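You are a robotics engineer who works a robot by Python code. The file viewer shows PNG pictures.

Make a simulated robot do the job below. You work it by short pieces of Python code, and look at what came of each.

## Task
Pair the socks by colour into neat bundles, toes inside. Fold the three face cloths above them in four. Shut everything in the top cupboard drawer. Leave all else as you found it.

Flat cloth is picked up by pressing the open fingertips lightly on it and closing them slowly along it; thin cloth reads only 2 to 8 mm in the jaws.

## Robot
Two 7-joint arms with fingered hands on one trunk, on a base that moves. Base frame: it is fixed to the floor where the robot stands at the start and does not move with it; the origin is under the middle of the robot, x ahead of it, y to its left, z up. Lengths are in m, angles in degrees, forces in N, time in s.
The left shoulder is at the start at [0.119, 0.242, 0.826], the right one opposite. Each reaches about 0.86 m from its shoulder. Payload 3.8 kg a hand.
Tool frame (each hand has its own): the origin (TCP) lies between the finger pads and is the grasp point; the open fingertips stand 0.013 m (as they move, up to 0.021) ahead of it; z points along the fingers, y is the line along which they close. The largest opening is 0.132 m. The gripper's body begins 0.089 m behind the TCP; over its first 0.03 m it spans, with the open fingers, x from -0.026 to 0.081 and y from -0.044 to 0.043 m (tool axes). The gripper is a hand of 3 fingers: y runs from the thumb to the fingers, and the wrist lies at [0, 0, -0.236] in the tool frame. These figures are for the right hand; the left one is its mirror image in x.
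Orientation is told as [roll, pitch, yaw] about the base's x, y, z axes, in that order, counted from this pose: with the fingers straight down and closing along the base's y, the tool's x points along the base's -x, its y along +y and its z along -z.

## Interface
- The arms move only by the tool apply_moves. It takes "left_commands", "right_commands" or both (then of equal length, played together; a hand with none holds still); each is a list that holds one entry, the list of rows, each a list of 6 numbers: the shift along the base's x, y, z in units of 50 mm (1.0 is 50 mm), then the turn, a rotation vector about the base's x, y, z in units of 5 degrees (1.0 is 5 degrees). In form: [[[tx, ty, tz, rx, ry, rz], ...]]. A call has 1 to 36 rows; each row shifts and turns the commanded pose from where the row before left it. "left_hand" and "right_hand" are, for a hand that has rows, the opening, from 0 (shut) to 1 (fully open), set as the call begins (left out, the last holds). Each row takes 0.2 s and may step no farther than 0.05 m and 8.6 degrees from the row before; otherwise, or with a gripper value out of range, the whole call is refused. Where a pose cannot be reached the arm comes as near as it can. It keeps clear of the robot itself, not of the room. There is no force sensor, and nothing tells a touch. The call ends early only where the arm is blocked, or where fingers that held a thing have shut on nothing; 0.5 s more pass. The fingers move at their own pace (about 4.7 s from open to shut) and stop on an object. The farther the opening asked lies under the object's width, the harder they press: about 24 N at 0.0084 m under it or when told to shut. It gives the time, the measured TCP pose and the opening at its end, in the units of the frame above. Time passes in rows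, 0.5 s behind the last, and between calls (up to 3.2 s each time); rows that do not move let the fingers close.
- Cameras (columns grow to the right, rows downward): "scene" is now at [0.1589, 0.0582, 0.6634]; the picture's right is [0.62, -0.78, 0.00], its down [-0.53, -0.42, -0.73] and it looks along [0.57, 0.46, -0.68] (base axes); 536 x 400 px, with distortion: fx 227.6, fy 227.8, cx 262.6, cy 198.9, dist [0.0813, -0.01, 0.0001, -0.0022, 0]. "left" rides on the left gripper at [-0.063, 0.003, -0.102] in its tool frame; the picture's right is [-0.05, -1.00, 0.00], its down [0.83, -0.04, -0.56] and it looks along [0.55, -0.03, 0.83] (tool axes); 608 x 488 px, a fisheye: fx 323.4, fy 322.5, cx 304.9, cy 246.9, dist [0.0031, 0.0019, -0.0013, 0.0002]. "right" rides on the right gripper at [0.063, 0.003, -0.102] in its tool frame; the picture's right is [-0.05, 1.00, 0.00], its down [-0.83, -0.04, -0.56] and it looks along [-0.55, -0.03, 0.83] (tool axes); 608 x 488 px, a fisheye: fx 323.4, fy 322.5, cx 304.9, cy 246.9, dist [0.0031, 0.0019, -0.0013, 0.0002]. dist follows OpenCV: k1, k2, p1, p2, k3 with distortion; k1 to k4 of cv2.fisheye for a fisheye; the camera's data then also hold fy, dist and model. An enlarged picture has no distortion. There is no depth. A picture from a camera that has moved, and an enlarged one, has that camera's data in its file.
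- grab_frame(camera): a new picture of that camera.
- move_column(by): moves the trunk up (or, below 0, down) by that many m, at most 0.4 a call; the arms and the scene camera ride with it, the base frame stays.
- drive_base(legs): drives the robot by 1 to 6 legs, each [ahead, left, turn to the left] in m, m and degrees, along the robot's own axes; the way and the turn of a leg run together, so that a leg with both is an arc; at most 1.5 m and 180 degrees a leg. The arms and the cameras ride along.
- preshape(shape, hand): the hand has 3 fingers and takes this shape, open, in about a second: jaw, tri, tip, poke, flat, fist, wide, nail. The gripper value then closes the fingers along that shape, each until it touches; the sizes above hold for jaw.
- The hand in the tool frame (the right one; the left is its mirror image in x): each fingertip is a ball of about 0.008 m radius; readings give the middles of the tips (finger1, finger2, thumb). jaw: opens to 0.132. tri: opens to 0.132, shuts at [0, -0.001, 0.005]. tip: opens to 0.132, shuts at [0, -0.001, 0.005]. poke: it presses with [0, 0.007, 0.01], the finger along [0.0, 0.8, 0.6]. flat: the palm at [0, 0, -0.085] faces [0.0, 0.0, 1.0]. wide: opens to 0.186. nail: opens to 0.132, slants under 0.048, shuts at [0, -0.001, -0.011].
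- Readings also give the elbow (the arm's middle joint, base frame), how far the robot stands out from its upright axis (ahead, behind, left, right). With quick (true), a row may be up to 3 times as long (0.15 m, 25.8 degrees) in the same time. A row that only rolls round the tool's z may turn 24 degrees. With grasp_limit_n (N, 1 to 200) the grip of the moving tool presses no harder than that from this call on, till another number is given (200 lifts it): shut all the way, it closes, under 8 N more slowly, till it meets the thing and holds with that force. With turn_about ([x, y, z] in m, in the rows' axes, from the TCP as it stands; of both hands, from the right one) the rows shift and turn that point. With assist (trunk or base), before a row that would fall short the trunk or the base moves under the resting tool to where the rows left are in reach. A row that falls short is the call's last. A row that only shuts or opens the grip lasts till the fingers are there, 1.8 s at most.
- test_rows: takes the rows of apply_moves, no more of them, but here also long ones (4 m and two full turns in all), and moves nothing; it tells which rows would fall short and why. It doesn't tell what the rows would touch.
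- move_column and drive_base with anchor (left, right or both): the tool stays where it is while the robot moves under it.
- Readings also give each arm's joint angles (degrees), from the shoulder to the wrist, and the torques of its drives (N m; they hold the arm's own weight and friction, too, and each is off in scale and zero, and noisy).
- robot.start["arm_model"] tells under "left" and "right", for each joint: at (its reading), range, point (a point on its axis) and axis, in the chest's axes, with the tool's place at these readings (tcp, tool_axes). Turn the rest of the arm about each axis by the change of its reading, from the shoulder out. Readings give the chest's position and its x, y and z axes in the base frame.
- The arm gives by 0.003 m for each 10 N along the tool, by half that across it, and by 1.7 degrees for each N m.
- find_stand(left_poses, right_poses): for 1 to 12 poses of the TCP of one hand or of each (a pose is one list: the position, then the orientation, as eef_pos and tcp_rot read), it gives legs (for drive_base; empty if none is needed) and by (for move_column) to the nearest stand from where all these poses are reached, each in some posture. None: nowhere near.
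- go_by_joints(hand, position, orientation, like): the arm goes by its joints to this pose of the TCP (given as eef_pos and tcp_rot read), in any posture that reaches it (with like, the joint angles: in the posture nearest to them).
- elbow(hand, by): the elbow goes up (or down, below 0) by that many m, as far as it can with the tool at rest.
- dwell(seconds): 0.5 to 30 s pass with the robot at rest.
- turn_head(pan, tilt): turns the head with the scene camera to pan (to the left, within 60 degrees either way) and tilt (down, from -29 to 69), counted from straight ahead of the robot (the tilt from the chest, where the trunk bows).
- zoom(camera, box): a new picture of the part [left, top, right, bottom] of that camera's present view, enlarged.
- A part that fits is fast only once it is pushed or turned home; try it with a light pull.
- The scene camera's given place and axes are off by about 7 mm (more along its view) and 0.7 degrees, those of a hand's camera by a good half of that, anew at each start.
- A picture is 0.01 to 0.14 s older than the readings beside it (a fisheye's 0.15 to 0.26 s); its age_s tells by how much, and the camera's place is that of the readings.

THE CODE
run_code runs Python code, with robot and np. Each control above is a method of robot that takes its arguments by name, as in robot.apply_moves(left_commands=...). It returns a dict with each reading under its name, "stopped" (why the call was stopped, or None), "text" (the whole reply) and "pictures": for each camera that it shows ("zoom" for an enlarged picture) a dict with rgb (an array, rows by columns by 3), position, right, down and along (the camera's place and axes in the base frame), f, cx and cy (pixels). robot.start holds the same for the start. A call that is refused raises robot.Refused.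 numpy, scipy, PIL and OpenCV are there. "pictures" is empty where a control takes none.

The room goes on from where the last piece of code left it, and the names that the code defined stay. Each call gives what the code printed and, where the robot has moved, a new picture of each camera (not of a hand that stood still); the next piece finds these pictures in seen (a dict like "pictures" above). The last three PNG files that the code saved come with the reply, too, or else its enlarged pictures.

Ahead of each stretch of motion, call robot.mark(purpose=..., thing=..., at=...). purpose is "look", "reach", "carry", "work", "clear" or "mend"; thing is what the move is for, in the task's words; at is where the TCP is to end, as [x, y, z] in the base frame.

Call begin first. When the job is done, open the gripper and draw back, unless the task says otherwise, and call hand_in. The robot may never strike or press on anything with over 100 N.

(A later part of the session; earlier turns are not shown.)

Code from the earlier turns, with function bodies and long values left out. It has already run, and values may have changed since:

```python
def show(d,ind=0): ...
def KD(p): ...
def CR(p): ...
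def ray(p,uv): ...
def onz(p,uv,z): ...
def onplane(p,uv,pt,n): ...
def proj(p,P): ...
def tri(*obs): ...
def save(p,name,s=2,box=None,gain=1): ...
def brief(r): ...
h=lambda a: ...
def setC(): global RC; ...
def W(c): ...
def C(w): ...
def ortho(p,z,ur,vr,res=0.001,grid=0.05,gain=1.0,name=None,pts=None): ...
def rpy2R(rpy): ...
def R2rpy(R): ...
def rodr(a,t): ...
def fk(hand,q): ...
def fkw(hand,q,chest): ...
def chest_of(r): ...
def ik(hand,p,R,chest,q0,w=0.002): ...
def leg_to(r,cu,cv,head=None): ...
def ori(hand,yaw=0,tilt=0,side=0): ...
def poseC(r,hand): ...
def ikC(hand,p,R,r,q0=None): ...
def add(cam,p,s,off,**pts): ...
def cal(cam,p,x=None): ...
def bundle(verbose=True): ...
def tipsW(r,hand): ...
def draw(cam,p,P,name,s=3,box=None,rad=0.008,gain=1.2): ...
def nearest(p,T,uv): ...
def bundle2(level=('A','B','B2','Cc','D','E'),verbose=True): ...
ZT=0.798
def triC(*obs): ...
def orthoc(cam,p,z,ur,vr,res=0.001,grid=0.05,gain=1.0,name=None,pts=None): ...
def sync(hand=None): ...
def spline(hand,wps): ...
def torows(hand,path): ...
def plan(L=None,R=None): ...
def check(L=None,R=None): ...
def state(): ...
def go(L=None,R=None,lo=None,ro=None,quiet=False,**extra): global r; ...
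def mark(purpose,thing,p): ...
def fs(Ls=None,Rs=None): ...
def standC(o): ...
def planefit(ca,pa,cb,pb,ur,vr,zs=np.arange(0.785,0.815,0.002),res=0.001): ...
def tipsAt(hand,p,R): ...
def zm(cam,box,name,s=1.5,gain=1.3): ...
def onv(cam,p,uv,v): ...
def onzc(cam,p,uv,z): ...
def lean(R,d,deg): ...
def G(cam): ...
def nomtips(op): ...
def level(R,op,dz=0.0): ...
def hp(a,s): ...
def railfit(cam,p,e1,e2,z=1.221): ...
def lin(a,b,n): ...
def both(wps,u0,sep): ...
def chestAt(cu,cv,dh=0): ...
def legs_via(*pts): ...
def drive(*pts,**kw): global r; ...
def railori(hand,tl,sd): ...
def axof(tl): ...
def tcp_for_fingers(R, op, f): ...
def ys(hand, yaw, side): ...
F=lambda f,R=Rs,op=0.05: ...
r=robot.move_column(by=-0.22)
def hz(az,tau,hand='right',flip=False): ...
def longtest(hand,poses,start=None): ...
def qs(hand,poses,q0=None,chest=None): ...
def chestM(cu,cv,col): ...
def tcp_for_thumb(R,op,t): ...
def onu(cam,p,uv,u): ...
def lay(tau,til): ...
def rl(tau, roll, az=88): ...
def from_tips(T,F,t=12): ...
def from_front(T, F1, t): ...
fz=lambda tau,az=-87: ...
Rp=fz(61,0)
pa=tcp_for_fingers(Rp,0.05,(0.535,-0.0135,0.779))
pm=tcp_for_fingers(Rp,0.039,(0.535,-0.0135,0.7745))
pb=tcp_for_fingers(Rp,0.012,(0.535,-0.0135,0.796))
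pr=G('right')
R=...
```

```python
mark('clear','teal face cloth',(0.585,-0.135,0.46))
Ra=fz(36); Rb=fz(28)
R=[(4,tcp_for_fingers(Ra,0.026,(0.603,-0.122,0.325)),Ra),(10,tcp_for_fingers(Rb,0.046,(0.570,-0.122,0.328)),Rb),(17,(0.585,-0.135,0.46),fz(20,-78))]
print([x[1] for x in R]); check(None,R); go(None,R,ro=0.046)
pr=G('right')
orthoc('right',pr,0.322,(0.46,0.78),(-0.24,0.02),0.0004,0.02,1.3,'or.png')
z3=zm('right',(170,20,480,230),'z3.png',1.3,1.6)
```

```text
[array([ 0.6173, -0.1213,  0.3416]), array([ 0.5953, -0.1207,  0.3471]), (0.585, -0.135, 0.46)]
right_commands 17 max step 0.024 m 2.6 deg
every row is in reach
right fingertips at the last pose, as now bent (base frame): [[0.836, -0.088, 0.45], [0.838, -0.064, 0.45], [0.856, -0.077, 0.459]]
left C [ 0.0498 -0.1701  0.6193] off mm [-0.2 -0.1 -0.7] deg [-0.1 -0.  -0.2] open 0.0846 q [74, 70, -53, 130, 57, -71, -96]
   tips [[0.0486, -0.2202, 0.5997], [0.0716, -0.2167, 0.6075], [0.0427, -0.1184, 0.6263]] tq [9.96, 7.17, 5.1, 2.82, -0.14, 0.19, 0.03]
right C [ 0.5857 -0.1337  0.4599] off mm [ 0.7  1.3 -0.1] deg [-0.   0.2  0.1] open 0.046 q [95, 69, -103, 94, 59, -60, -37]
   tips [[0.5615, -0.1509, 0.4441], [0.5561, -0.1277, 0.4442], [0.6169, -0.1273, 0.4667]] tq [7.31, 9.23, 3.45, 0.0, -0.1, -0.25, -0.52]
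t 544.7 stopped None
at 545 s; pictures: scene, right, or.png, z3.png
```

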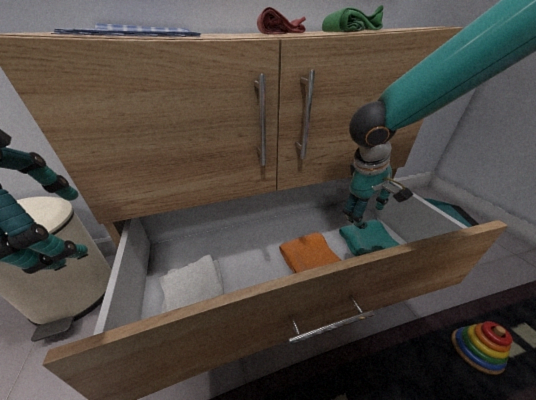

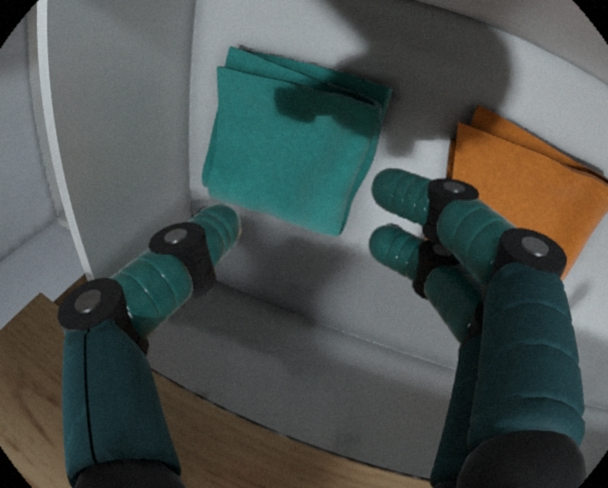

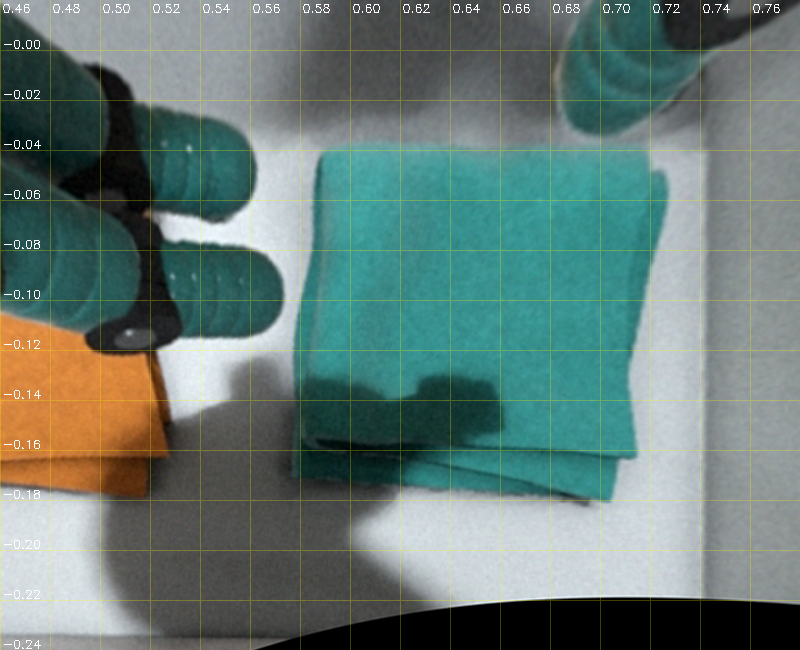

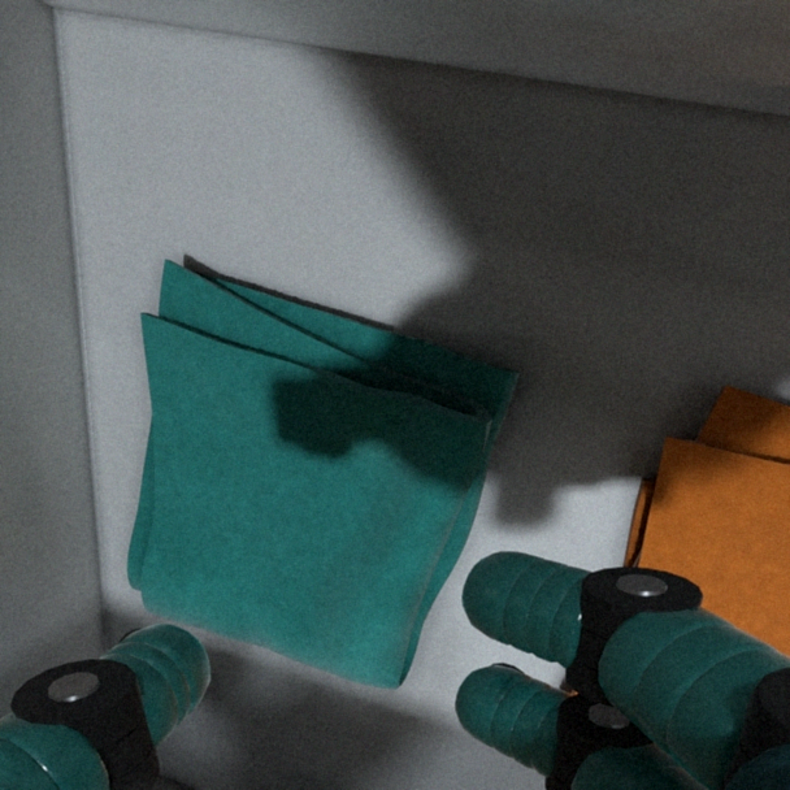

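```python
Rr=ori('right',0,35,0)
mark('reach','red sock bundle',(0.455,0.23,0.815))
R=[(9,(0.555,-0.14,0.68),ori('right',4,10,8)),(16,(0.51,-0.085,0.875),ori('right',2,20,2)),(25,(0.46,0.175,0.89),Rr)]
qs('right',[(p,Rx) for _,p,Rx in R]+[((0.455,0.232,0.815),Rr)]); check(None,R); go(None,R,ro=0.07)
pr=G('right')
orthoc('right',pr,ZT+0.02,(0.36,0.74),(0.06,0.34),0.0005,0.02,1.0,'or.png')
z3=zm('right',(200,90,420,290),'z3.png',1.3,1.3)
```

```text
[ 0.555 -0.14   0.68 ] wrist [ 0.52 -0.18  0.91] q [111, 96, -91, 122, 76, -70, -38] err 0.000 0.0
[ 0.51  -0.085  0.875] wrist [ 0.5  -0.17  1.1 ] q [130, 96, -77, 116, 92, -84, -42] err 0.000 0.0
[0.46  0.175 0.89 ] wrist [0.46 0.04 1.08] q [130, 60, -80, 59, 83, -67, -60] err 0.000 0.0
[0.455 0.232 0.815] wrist [0.46 0.1  1.01] q [124, 43, -78, 28, 85, -59, -76] err 0.000 0.0
right_commands 25 max step 0.041 m 2.3 deg
every row is in reach
right fingertips at the last pose, as now bent (base frame): [[0.764, 0.255, 0.879], [0.768, 0.274, 0.892], [0.827, 0.249, 0.886]]
left C [ 0.05   -0.1701  0.6192] off mm [ 0.  -0.1 -0.8] deg [-0.1 -0.  -0.2] open 0.0846 q [74, 70, -53, 130, 57, -71, -96]
   tips [[0.0487, -0.2202, 0.5996], [0.0717, -0.2166, 0.6074], [0.0429, -0.1183, 0.6262]] tq [9.68, 7.56, 5.12, 2.82, -0.12, 0.26, -0.01]
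right C [0.461  0.1762 0.8906] off mm [1.  1.2 0.6] deg [-0.1 -0.3  0.2] open 0.0698 q [130, 60, -81, 58, 83, -67, -61]
   tips [[0.4182, 0.169, 0.8797], [0.4179, 0.1886, 0.8936], [0.5055, 0.1793, 0.8879]] tq [10.5, 5.63, 4.3, -1.17, -0.36, 0.38, -0.41]
t 550.1 stopped None
at 550 s; pictures: scene, right, or.png, z3.png
```

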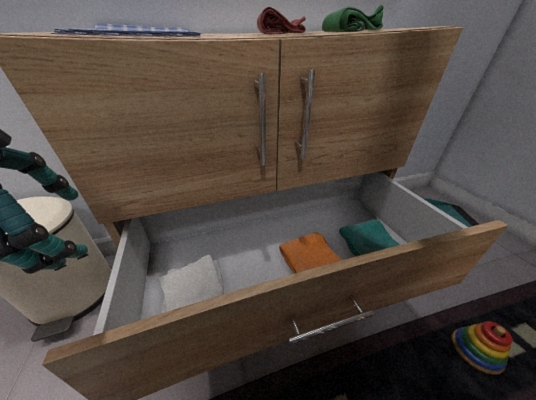

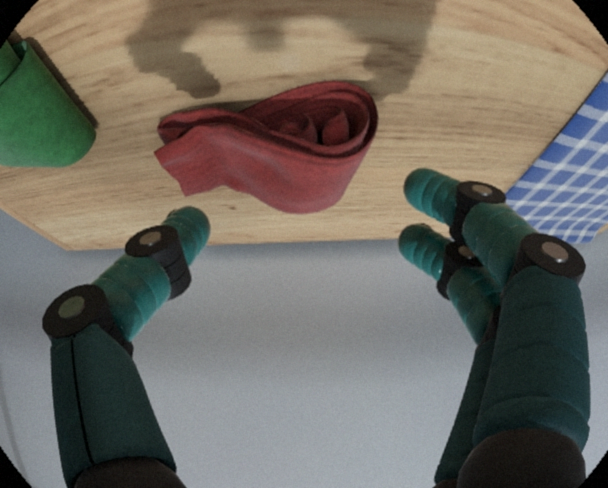

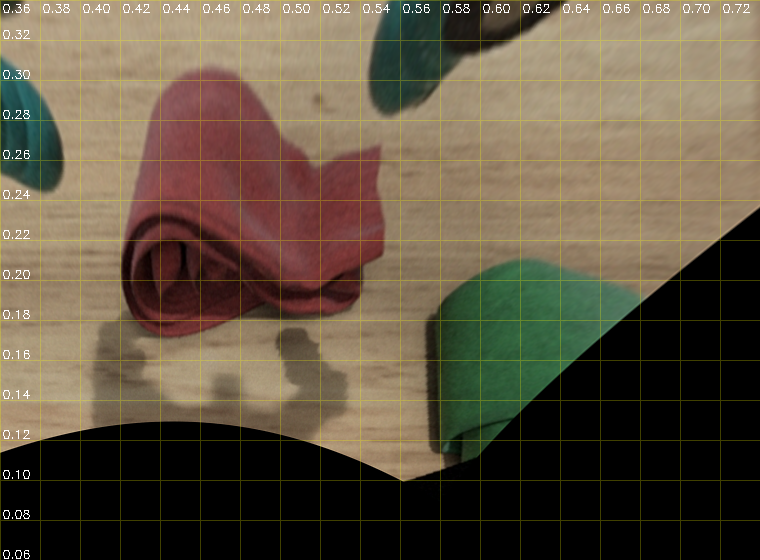

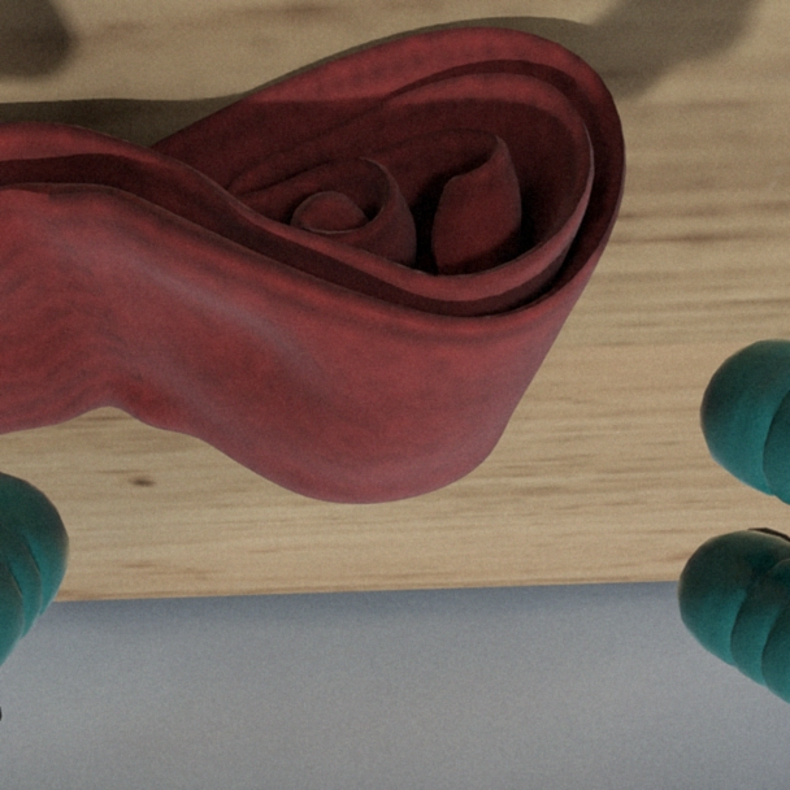

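```python
Rr=rodr([0,0,1],np.radians(-7))@ori('right',0,35,0)
pg_=np.array([0.461,0.226,0.8185])
print((nomtips(0.08)@Rr.T+pg_).round(3))
R=[(5,pg_+[0,-0.012,0.035],Rr),(10,pg_,Rr)]
check(None,R); go(None,R,ro=0.08)
pr=G('right'); save(pr,'a.png',1.2)
go(None,[(10,pg_+[-0.003,0,0],Rr)],ro=0.026,grasp_limit_n=8)
```

```text
[[0.412 0.225 0.808]
 [0.415 0.244 0.821]
 [0.51  0.222 0.815]]
right_commands 10 max step 0.014 m 2.1 deg
every row is in reach
right fingertips at the last pose, as now bent (base frame): [[0.766, 0.313, 0.807], [0.773, 0.331, 0.821], [0.851, 0.29, 0.815]]
left C [ 0.05   -0.1703  0.6196] off mm [-0.  -0.3 -0.4] deg [-0.1 -0.  -0.2] open 0.0846 q [74, 70, -53, 130, 57, -71, -96]
   tips [[0.0487, -0.2204, 0.6], [0.0717, -0.2168, 0.6078], [0.0428, -0.1185, 0.6266]] tq [9.49, 7.75, 5.23, 2.77, -0.16, 0.25, 0.0]
right C [0.4617 0.2276 0.8204] off mm [0.7 1.6 1.9] deg [0.3 0.  0.4] open 0.0784 q [125, 44, -80, 32, 81, -60, -64]
   tips [[0.4132, 0.225, 0.8092], [0.415, 0.2461, 0.8239], [0.5096, 0.2238, 0.8169]] tq [10.84, 5.9, 2.96, -0.74, -0.07, 0.27, -0.59]
t 552.4 stopped None
left C [ 0.0499 -0.1703  0.6195] off mm [-0.1 -0.3 -0.5] deg [-0.1 -0.  -0.2] open 0.0846 q [74, 70, -53, 130, 57, -71, -96]
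   tips [[0.0486, -0.2204, 0.5999], [0.0716, -0.2168, 0.6077], [0.0427, -0.1185, 0.6265]] tq [9.71, 7.71, 5.08, 2.83, -0.14, 0.23, -0.02]
right C [0.4589 0.2274 0.8206] off mm [0.9 1.4 2.1] deg [0.3 0.  0.3] open 0.0215 q [125, 44, -80, 32, 81, -60, -64]
   tips [[0.439, 0.223, 0.8089], [0.4412, 0.2425, 0.8238], [0.4787, 0.2272, 0.8168]] tq [10.25, 4.74, 2.58, 0.38, 0.07, 0.08, -0.51]
t 555.7 stopped None
at 556 s; pictures: scene, right, a.png
```

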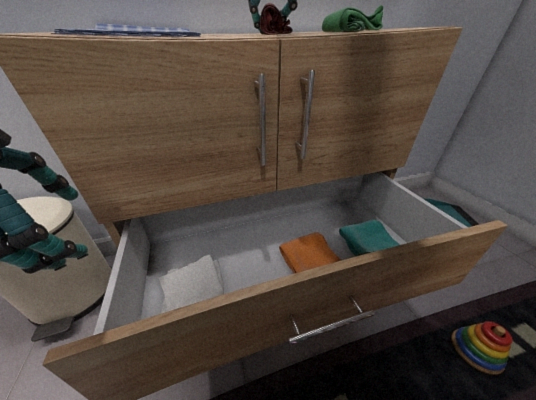

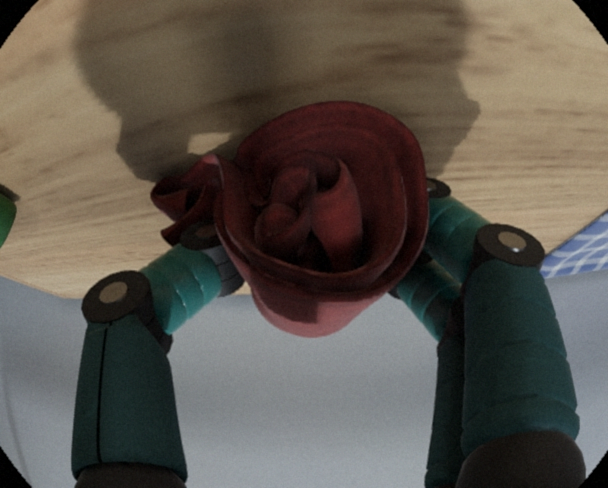

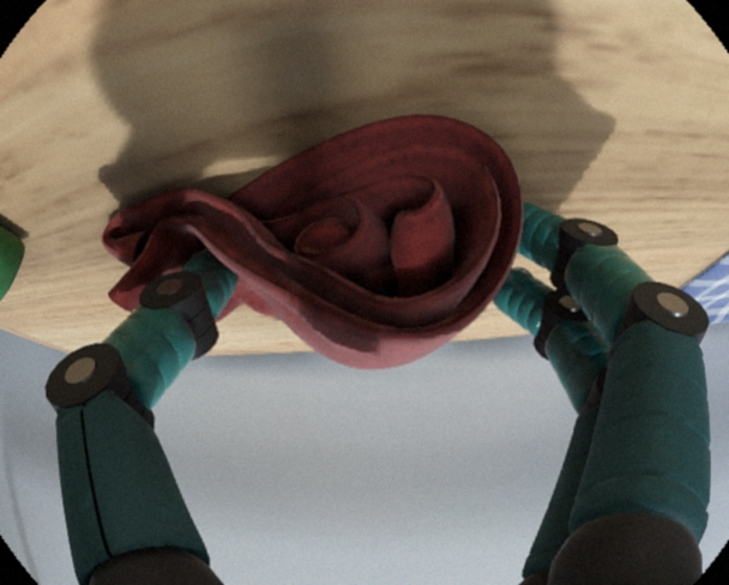

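```python
mark('carry','red sock bundle',(0.305,-0.03,0.333))
go(None,[(7,(0.455,0.195,0.875),Rr)])
z1=zm('scene',(230,0,330,50),'z1.png',1.4,1.5)
```

```text
left C [ 0.0499 -0.1702  0.6193] off mm [-0.1 -0.2 -0.7] deg [-0.1 -0.  -0.2] open 0.0846 q [73, 70, -53, 129, 57, -71, -96]
   tips [[0.0487, -0.2203, 0.5997], [0.0717, -0.2167, 0.6075], [0.0428, -0.1184, 0.6263]] tq [10.15, 8.0, 5.1, 2.89, -0.16, 0.22, 0.02]
right C [0.4555 0.1967 0.8752] off mm [0.5 1.7 0.2] deg [-0.2  0.   0.2] open 0.0215 q [129, 53, -82, 49, 80, -67, -56]
   tips [[0.4324, 0.1929, 0.8631], [0.4378, 0.2119, 0.8783], [0.4749, 0.1968, 0.8723]] tq [11.61, 5.3, 3.92, -1.04, -0.29, 0.22, -0.58]
t 557.8 stopped None
at 558 s; pictures: scene, right, z1.png
```

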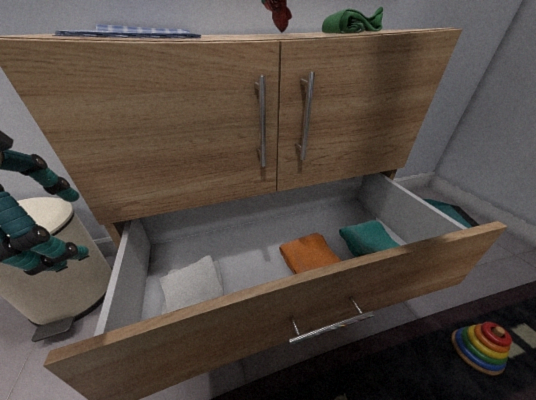

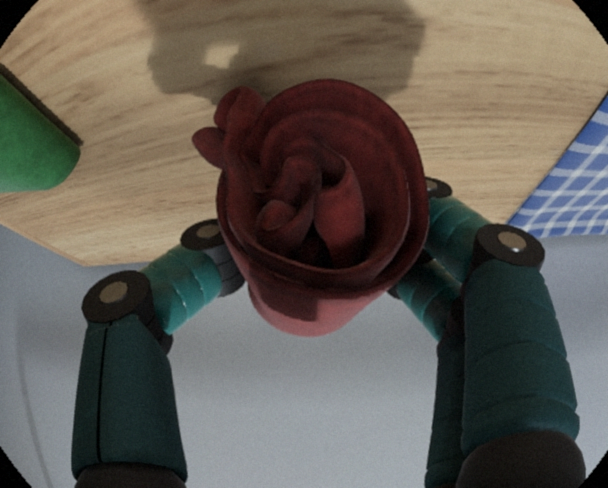

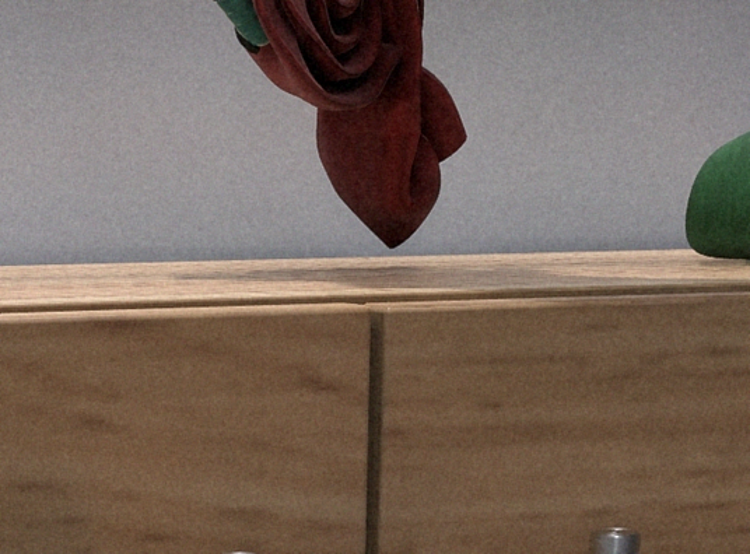

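```python
R=[(7,(0.44,0.03,0.905),ori('right',-3,28,-4)),(13,(0.40,-0.12,0.86),ori('right',0,20,-10)),(21,(0.33,-0.125,0.62),ori('right',0,18,-18)),(28,(0.288,-0.10,0.44),ori('right',0,20,-24)),(34,(0.282,-0.035,0.385),ori('right',0,31,-27))]
qs('right',[(p,Rx) for _,p,Rx in R]+[((0.297,-0.028,0.338),ori('right',0,32,-25))]); check(None,R); go(None,R)
z1=zm('scene',(190,200,310,290),'z1.png',1.6,1.7)
```

```text
[0.44  0.03  0.905] wrist [ 0.46 -0.08  1.11] q [132, 79, -79, 96, 88, -76, -39] err 0.000 0.0
[ 0.4  -0.12  0.86] wrist [ 0.44 -0.2   1.08] q [131, 91, -78, 126, 95, -74, -24] err 0.000 0.0
[ 0.33  -0.125  0.62 ] wrist [ 0.4  -0.2   0.83] q [99, 74, -85, 123, 58, -50, -6] err 0.000 0.0
[ 0.288 -0.1    0.44 ] wrist [ 0.38 -0.18  0.64] q [81, 53, -86, 93, 40, -30, -7] err 0.000 0.0
[ 0.282 -0.035  0.385] wrist [ 0.38 -0.15  0.56] q [74, 41, -78, 69, 27, -16, -8] err 0.000 0.0
[ 0.297 -0.028  0.338] wrist [ 0.39 -0.15  0.52] q [73, 34, -79, 54, 26, -9, -9] err 0.000 0.0
right_commands 34 max step 0.037 m 2.6 deg
every row is in reach
right fingertips at the last pose, as now bent (base frame): [[0.547, 0.09, 0.384], [0.558, 0.108, 0.395], [0.588, 0.094, 0.374]]
left C [ 0.0499 -0.1701  0.6194] off mm [-0.1 -0.1 -0.6] deg [-0.1 -0.  -0.2] open 0.0846 q [74, 70, -53, 130, 57, -71, -96]
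   tips [[0.0487, -0.2202, 0.5998], [0.0717, -0.2166, 0.6076], [0.0428, -0.1183, 0.6264]] tq [9.57, 7.56, 5.11, 2.73, -0.17, 0.27, 0.0]
right C [ 0.2828 -0.033   0.3852] off mm [0.8 2.  0.2] deg [-0.  -0.1 -0.1] open 0.0211 q [76, 42, -82, 70, 23, -16, -1]
   tips [[0.2585, -0.0432, 0.3842], [0.2649, -0.0223, 0.396], [0.2985, -0.0286, 0.3742]] tq [7.69, 7.12, 4.3, 1.5, -0.36, 0.18, -0.48]
t 566.0 stopped None
at 566 s; pictures: scene, right, z1.png
```

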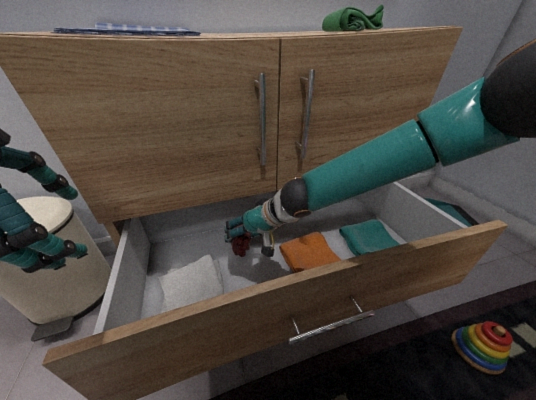

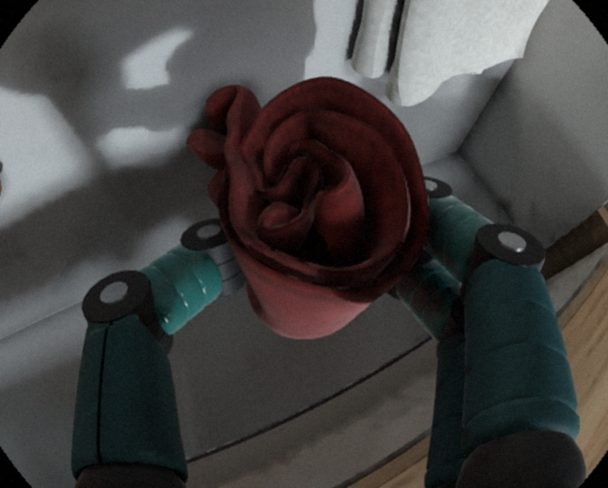

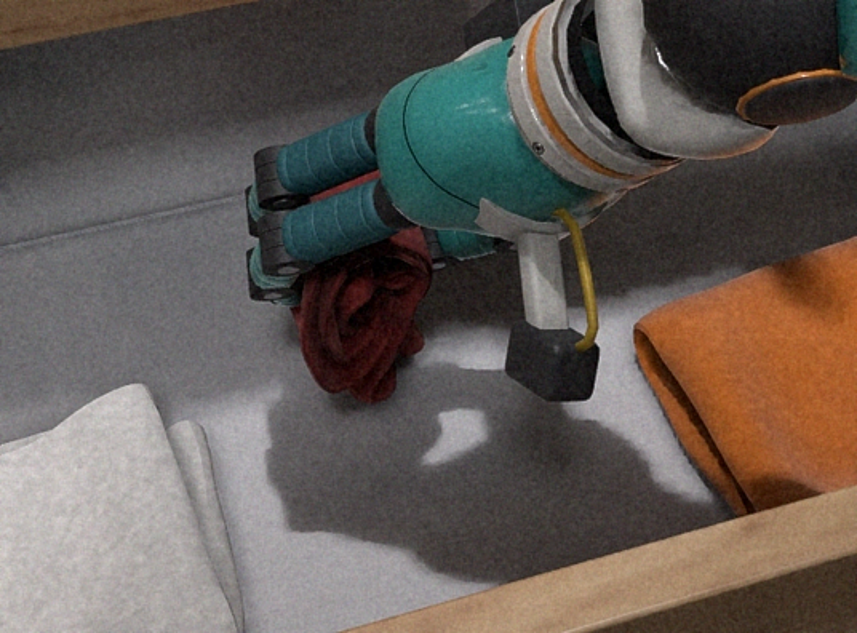

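```python
Rr=ori('right',0,32,-25)
go(None,[(3,(0.284,-0.030,0.367),ori('right',0,32,-27)),(9,(0.305,-0.028,0.338),Rr)])
z1=zm('scene',(205,220,295,285),'z1.png',1.6,1.9)
pr=G('right'); save(pr,'a.png',1.4,gain=1.7)
```

```text
left C [ 0.0499 -0.1701  0.6194] off mm [-0.1 -0.1 -0.6] deg [-0.1 -0.  -0.2] open 0.0846 q [74, 70, -53, 130, 57, -71, -96]
   tips [[0.0487, -0.2202, 0.5998], [0.0717, -0.2166, 0.6076], [0.0428, -0.1183, 0.6264]] tq [9.61, 7.84, 4.99, 2.75, -0.13, 0.24, 0.01]
right C [ 0.3058 -0.0263  0.3383] off mm [0.8 1.7 0.3] deg [ 0.1 -0.1 -0.1] open 0.0211 q [74, 36, -82, 55, 21, -9, -2]
   tips [[0.2814, -0.0361, 0.3363], [0.2876, -0.0155, 0.3487], [0.3219, -0.0219, 0.3279]] tq [7.15, 6.39, 3.11, 0.45, -0.23, 0.19, -0.62]
t 568.3 stopped None
at 569 s; pictures: scene, right, z1.png, a.png
```

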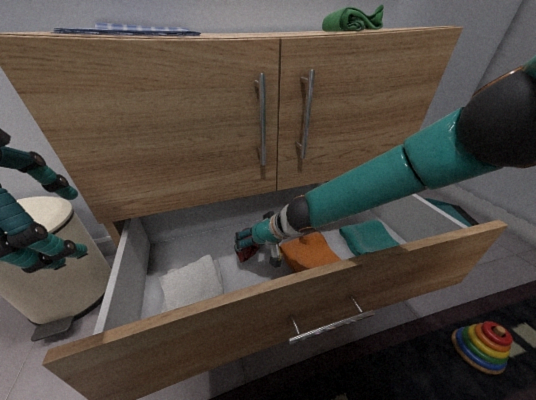

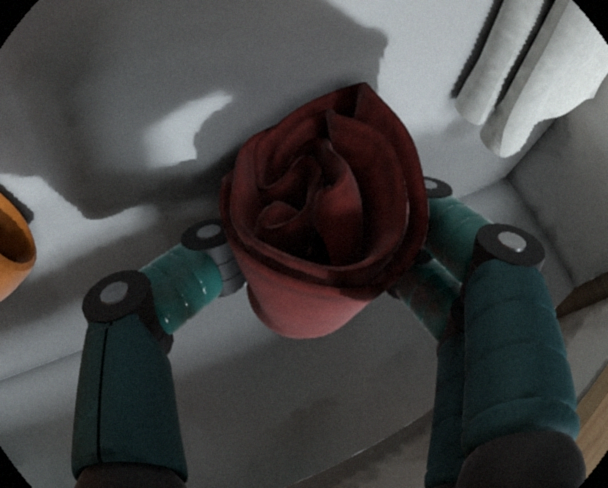

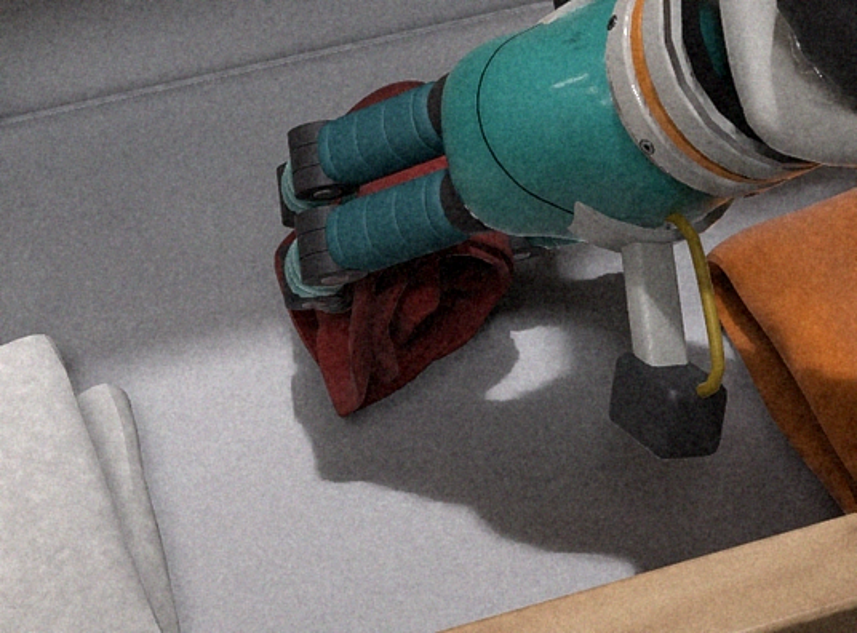

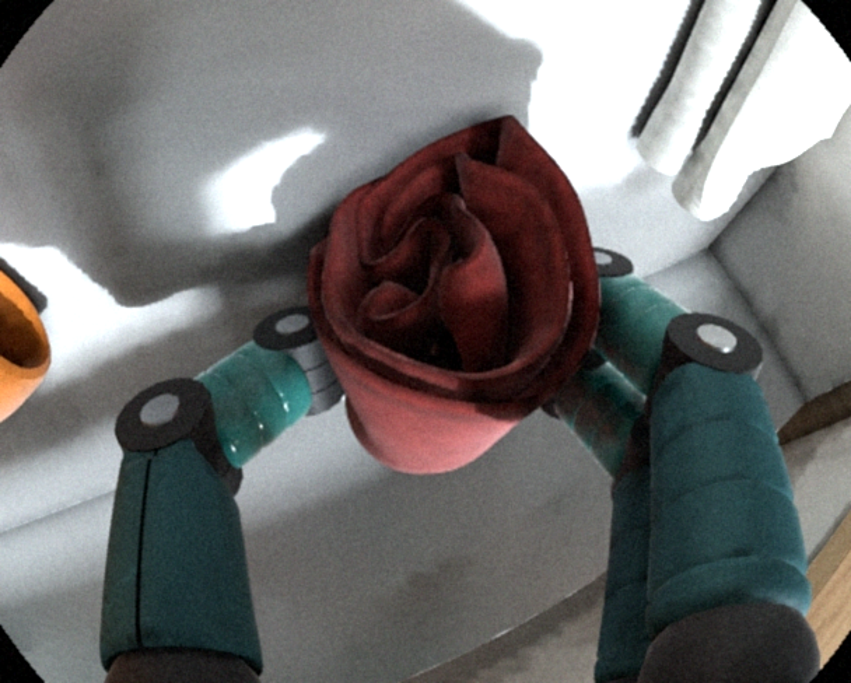

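```python
mark('clear','red sock bundle',(0.305,-0.11,0.45))
go(None,[(5,(0.304,-0.028,0.339),Rr),(11,(0.302,-0.028,0.344),ori('right',0,31,-15))],ro=0.08,quiet=True)
pr=G('right'); save(pr,'a.png',1.2,gain=1.7)
go(None,[(5,(0.302,-0.062,0.385),ori('right',0,28,-10)),(10,(0.31,-0.112,0.45),ori('right',0,16,-6))])
z1=zm('scene',(205,220,295,285),'z1.png',1.6,1.9)
z3=zm('right',(190,110,420,300),'z3.png',1.3,1.9)
```

```text
left C [ 0.0499 -0.1701  0.6193] off mm [-0.1 -0.1 -0.7] deg [-0.1 -0.  -0.2] open 0.0846 q [74, 70, -53, 130, 57, -71, -96]
   tips [[0.0487, -0.2202, 0.5997], [0.0717, -0.2166, 0.6075], [0.0428, -0.1183, 0.6263]] tq [9.94, 7.42, 5.03, 2.71, -0.18, 0.21, 0.01]
right C [ 0.3113 -0.1102  0.4507] off mm [1.3 1.8 0.7] deg [0.1 0.1 0.3] open 0.0807 q [87, 50, -87, 97, 44, -55, -6]
   tips [[0.2633, -0.1219, 0.448], [0.2636, -0.0984, 0.4544], [0.3599, -0.1082, 0.4417]] tq [7.83, 6.15, 4.28, 1.15, -0.23, 0.16, -0.57]
t 575.4 stopped None
at 575 s; pictures: scene, right, a.png, z1.png, z3.png
```

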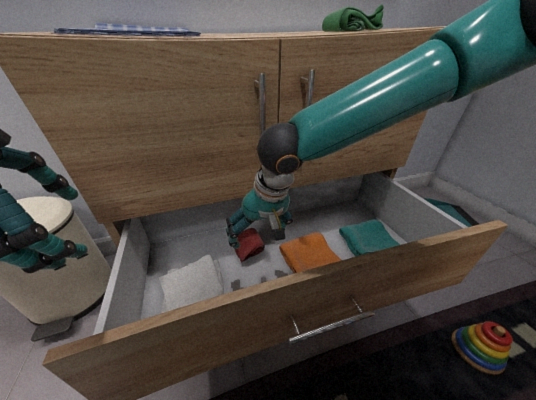

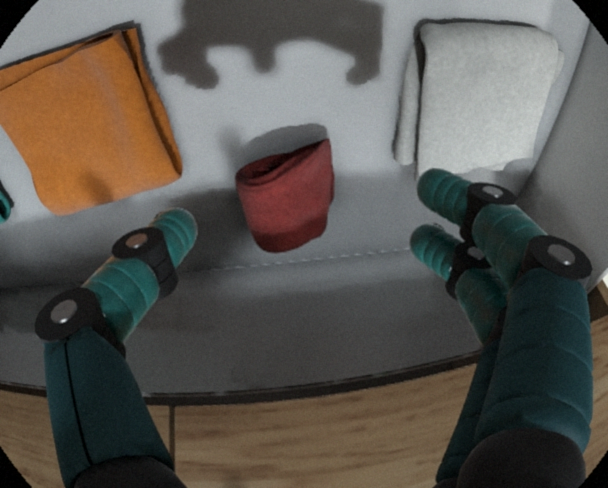

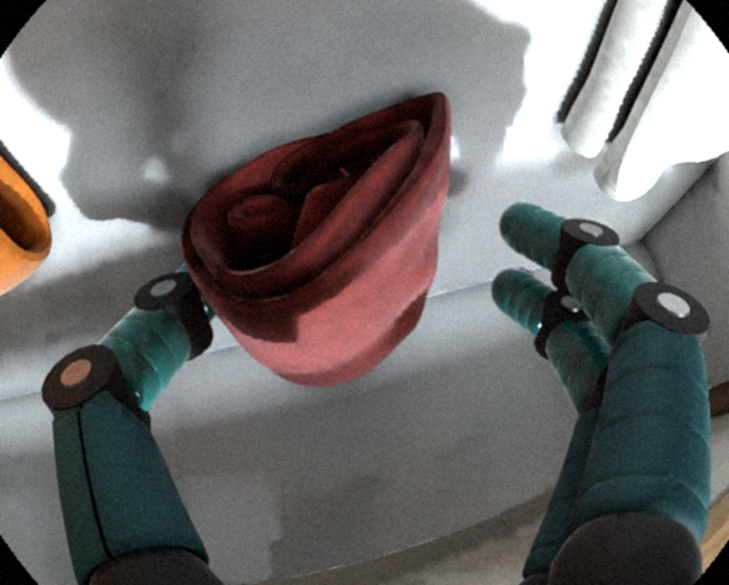

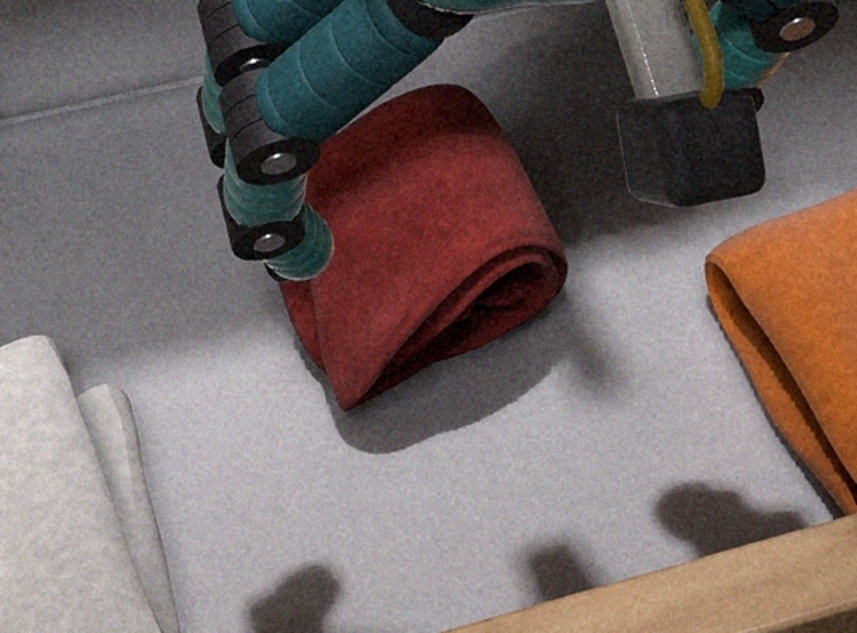

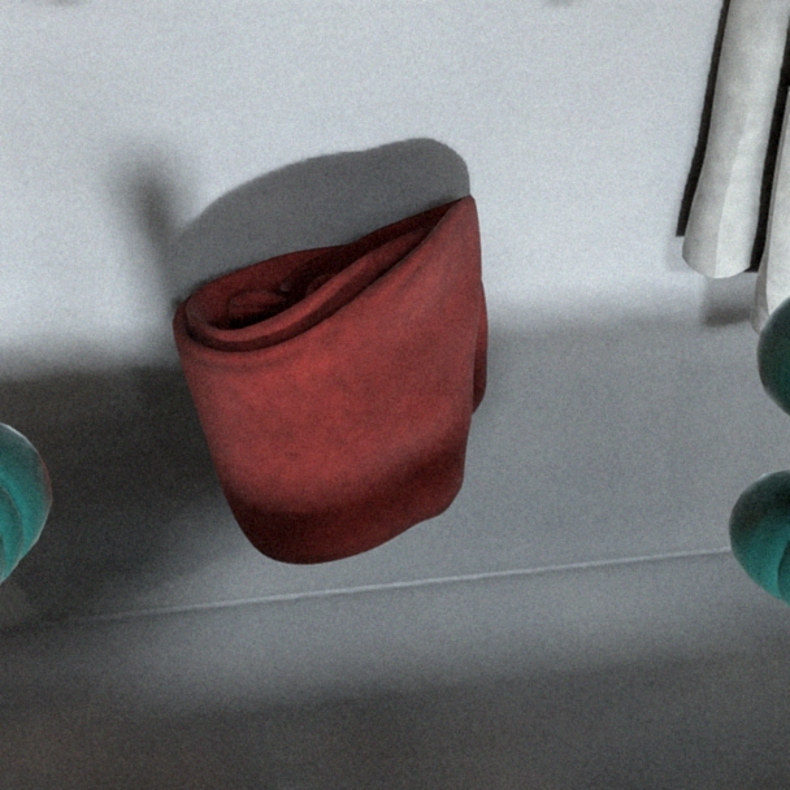

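```python
print('red front',onzc('right',z3,hp((472,197),1.3),0.33).round(3),onzc('right',z3,hp((178,315),1.3),0.335).round(3),onzc('right',z3,hp((300,562),1.3),0.345).round(3))
Rg=ori('right',0,25,0)
mark('reach','green sock bundle',(0.63,0.15,0.815))
R=[(9,(0.42,-0.135,0.68),ori('right',0,12,-4)),(16,(0.54,-0.085,0.875),ori('right',0,18,0)),(24,(0.625,0.10,0.895),Rg)]
qs('right',[(p,Rx) for _,p,Rx in R]+[((0.63,0.15,0.817),Rg)]); check(None,R); go(None,R,ro=0.10)
pr=G('right')
orthoc('right',pr,ZT+0.02,(0.52,0.80),(0.04,0.28),0.0004,0.02,1.0,'or.png')
z3=zm('right',(170,60,440,290),'z3.png',1.3,1.3)
z1=zm('scene',(310,0,400,45),'z1.png',1.4,1.5)
```

```text
red front [[ 0.28  -0.072  0.33 ]] [[ 0.348 -0.052  0.335]] [[0.329 0.029 0.345]]
[ 0.42  -0.135  0.68 ] wrist [ 0.44 -0.18  0.91] q [102, 83, -75, 125, 76, -70, -20] err 0.000 0.0
[ 0.54  -0.085  0.875] wrist [ 0.54 -0.16  1.1 ] q [117, 99, -64, 111, 95, -86, -47] err 0.000 0.0
[0.625 0.1   0.895] wrist [0.62 0.   1.11] q [122, 76, -67, 58, 88, -81, -79] err 0.000 0.0
[0.63  0.15  0.817] wrist [0.63 0.05 1.03] q [117, 64, -68, 39, 88, -72, -89] err 0.000 0.0
right_commands 24 max step 0.041 m 1.2 deg
every row is in reach
right fingertips at the last pose, as now bent (base frame): [[0.889, 0.146, 0.885], [0.895, 0.167, 0.895], [0.986, 0.133, 0.891]]
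left C [ 0.05   -0.1701  0.6194] off mm [ 0.  -0.1 -0.6] deg [-0.1 -0.  -0.2] open 0.0846 q [74, 70, -53, 130, 57, -71, -96]
   tips [[0.0487, -0.2202, 0.5998], [0.0717, -0.2166, 0.6076], [0.0429, -0.1183, 0.6264]] tq [9.08, 8.15, 5.28, 2.7, -0.12, 0.29, -0.01]
right C [0.626  0.1022 0.8955] off mm [1.  2.2 0.5] deg [-0.   0.1  0.2] open 0.0991 q [123, 76, -69, 57, 89, -80, -80]
   tips [[0.5682, 0.093, 0.8858], [0.569, 0.1145, 0.8964], [0.6851, 0.1048, 0.892]] tq [8.45, 5.99, 4.87, -0.33, -0.23, 0.26, -0.54]
t 580.7 stopped None
at 581 s; pictures: scene, right, or.png, z3.png, z1.png
```

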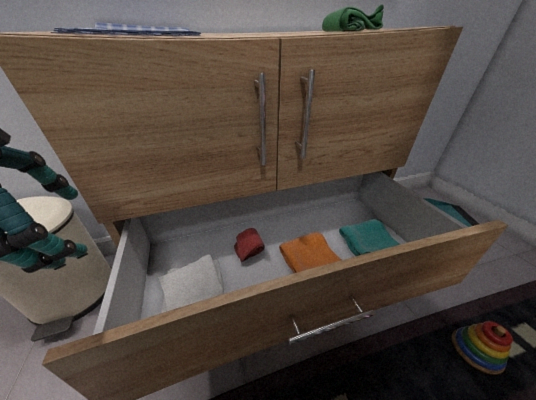

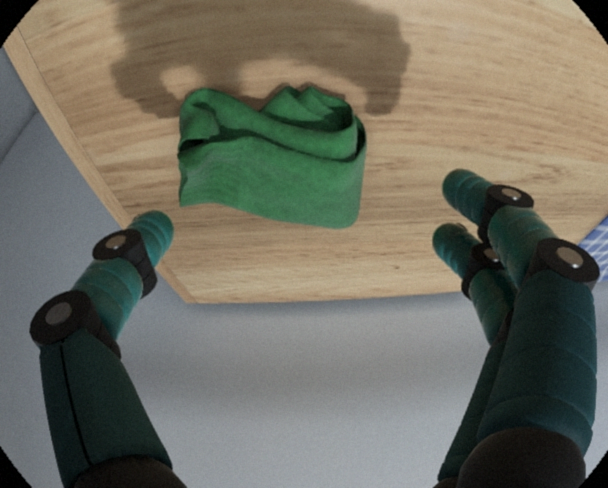

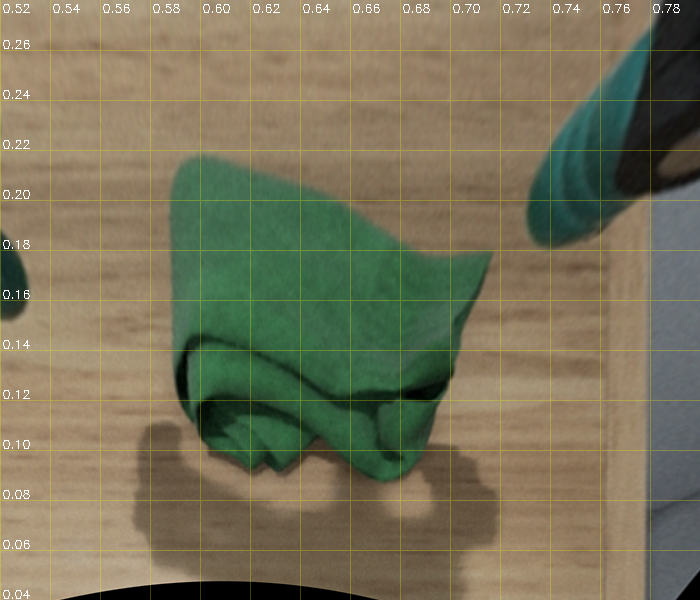

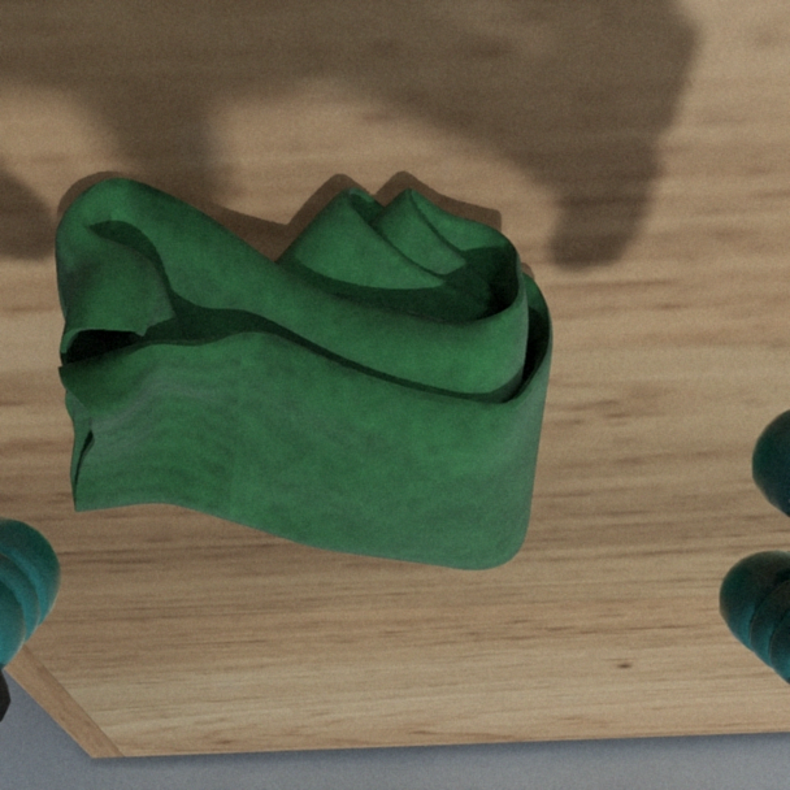

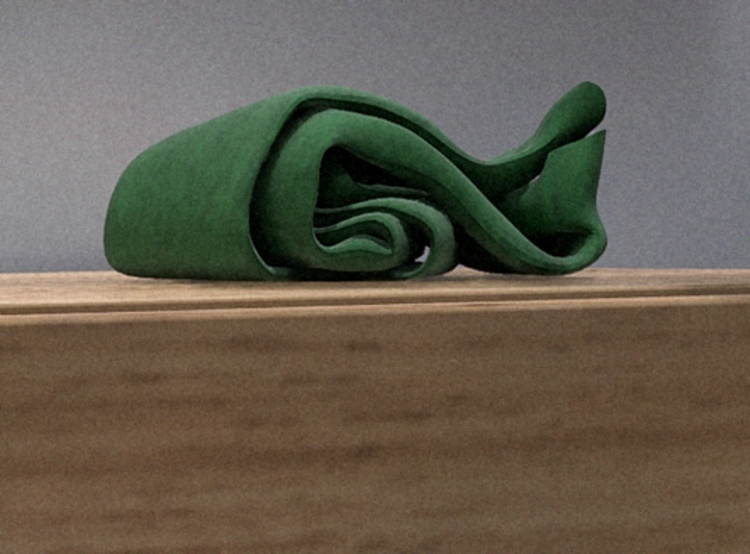

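```python
Rg=rodr([0,0,1],np.radians(-3))@ori('right',0,24,0)
pg_=np.array([0.625,0.141,0.818])
print((nomtips(0.082)@Rg.T+pg_).round(3))
R=[(5,pg_+[0,-0.008,0.038],Rg),(11,pg_,Rg)]
check(None,R); go(None,R,ro=0.082,quiet=True)
pr=G('right'); save(pr,'a.png',1.1)
go(None,[(10,pg_+[-0.003,0,0],Rg)],ro=0.026,grasp_limit_n=8)
pr=G('right'); save(pr,'b.png',1.1)
mark('carry','green sock bundle',(0.305,-0.13,0.338))
go(None,[(7,(0.615,0.11,0.875),Rg)])
z1=zm('scene',(310,0,410,50),'z1.png',1.4,1.5)
```

```text
[[0.575 0.135 0.809]
 [0.576 0.157 0.818]
 [0.675 0.14  0.814]]
right_commands 11 max step 0.014 m 0.9 deg
every row is in reach
right fingertips at the last pose, as now bent (base frame): [[0.89, 0.191, 0.808], [0.897, 0.212, 0.818], [1.005, 0.167, 0.814]]
left C [ 0.0499 -0.1703  0.6195] off mm [-0.1 -0.3 -0.5] deg [-0.1 -0.  -0.2] open 0.0846 q [74, 70, -53, 130, 57, -71, -96]
   tips [[0.0486, -0.2204, 0.5999], [0.0716, -0.2168, 0.6077], [0.0427, -0.1185, 0.6265]] tq [9.65, 7.62, 5.07, 2.89, -0.12, 0.26, 0.02]
right C [0.6235 0.1431 0.8202] off mm [1.5 2.1 2.2] deg [ 0.1 -0.   0.3] open 0.025 q [118, 66, -69, 42, 86, -74, -83]
   tips [[0.6029, 0.1355, 0.81], [0.6049, 0.1572, 0.8201], [0.6466, 0.1445, 0.8168]] tq [8.88, 5.96, 2.96, -0.23, 0.06, 0.11, -0.51]
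t 586.7 stopped None
left C [ 0.0499 -0.1701  0.6194] off mm [-0.1 -0.1 -0.6] deg [-0.1 -0.  -0.2] open 0.0846 q [74, 70, -53, 130, 57, -71, -96]
   tips [[0.0487, -0.2202, 0.5998], [0.0717, -0.2166, 0.6076], [0.0428, -0.1183, 0.6264]] tq [9.94, 7.4, 5.23, 2.8, -0.15, 0.22, 0.01]
right C [0.6166 0.1125 0.8749] off mm [ 1.6  2.5 -0.1] deg [0.  0.1 0.1] open 0.0246 q [122, 73, -70, 55, 87, -79, -76]
   tips [[0.596, 0.105, 0.8648], [0.5981, 0.1267, 0.8748], [0.6398, 0.1134, 0.8701]] tq [9.18, 5.48, 4.11, -0.37, -0.15, 0.21, -0.65]
t 588.5 stopped None
at 589 s; pictures: scene, right, a.png, b.png, z1.png
```

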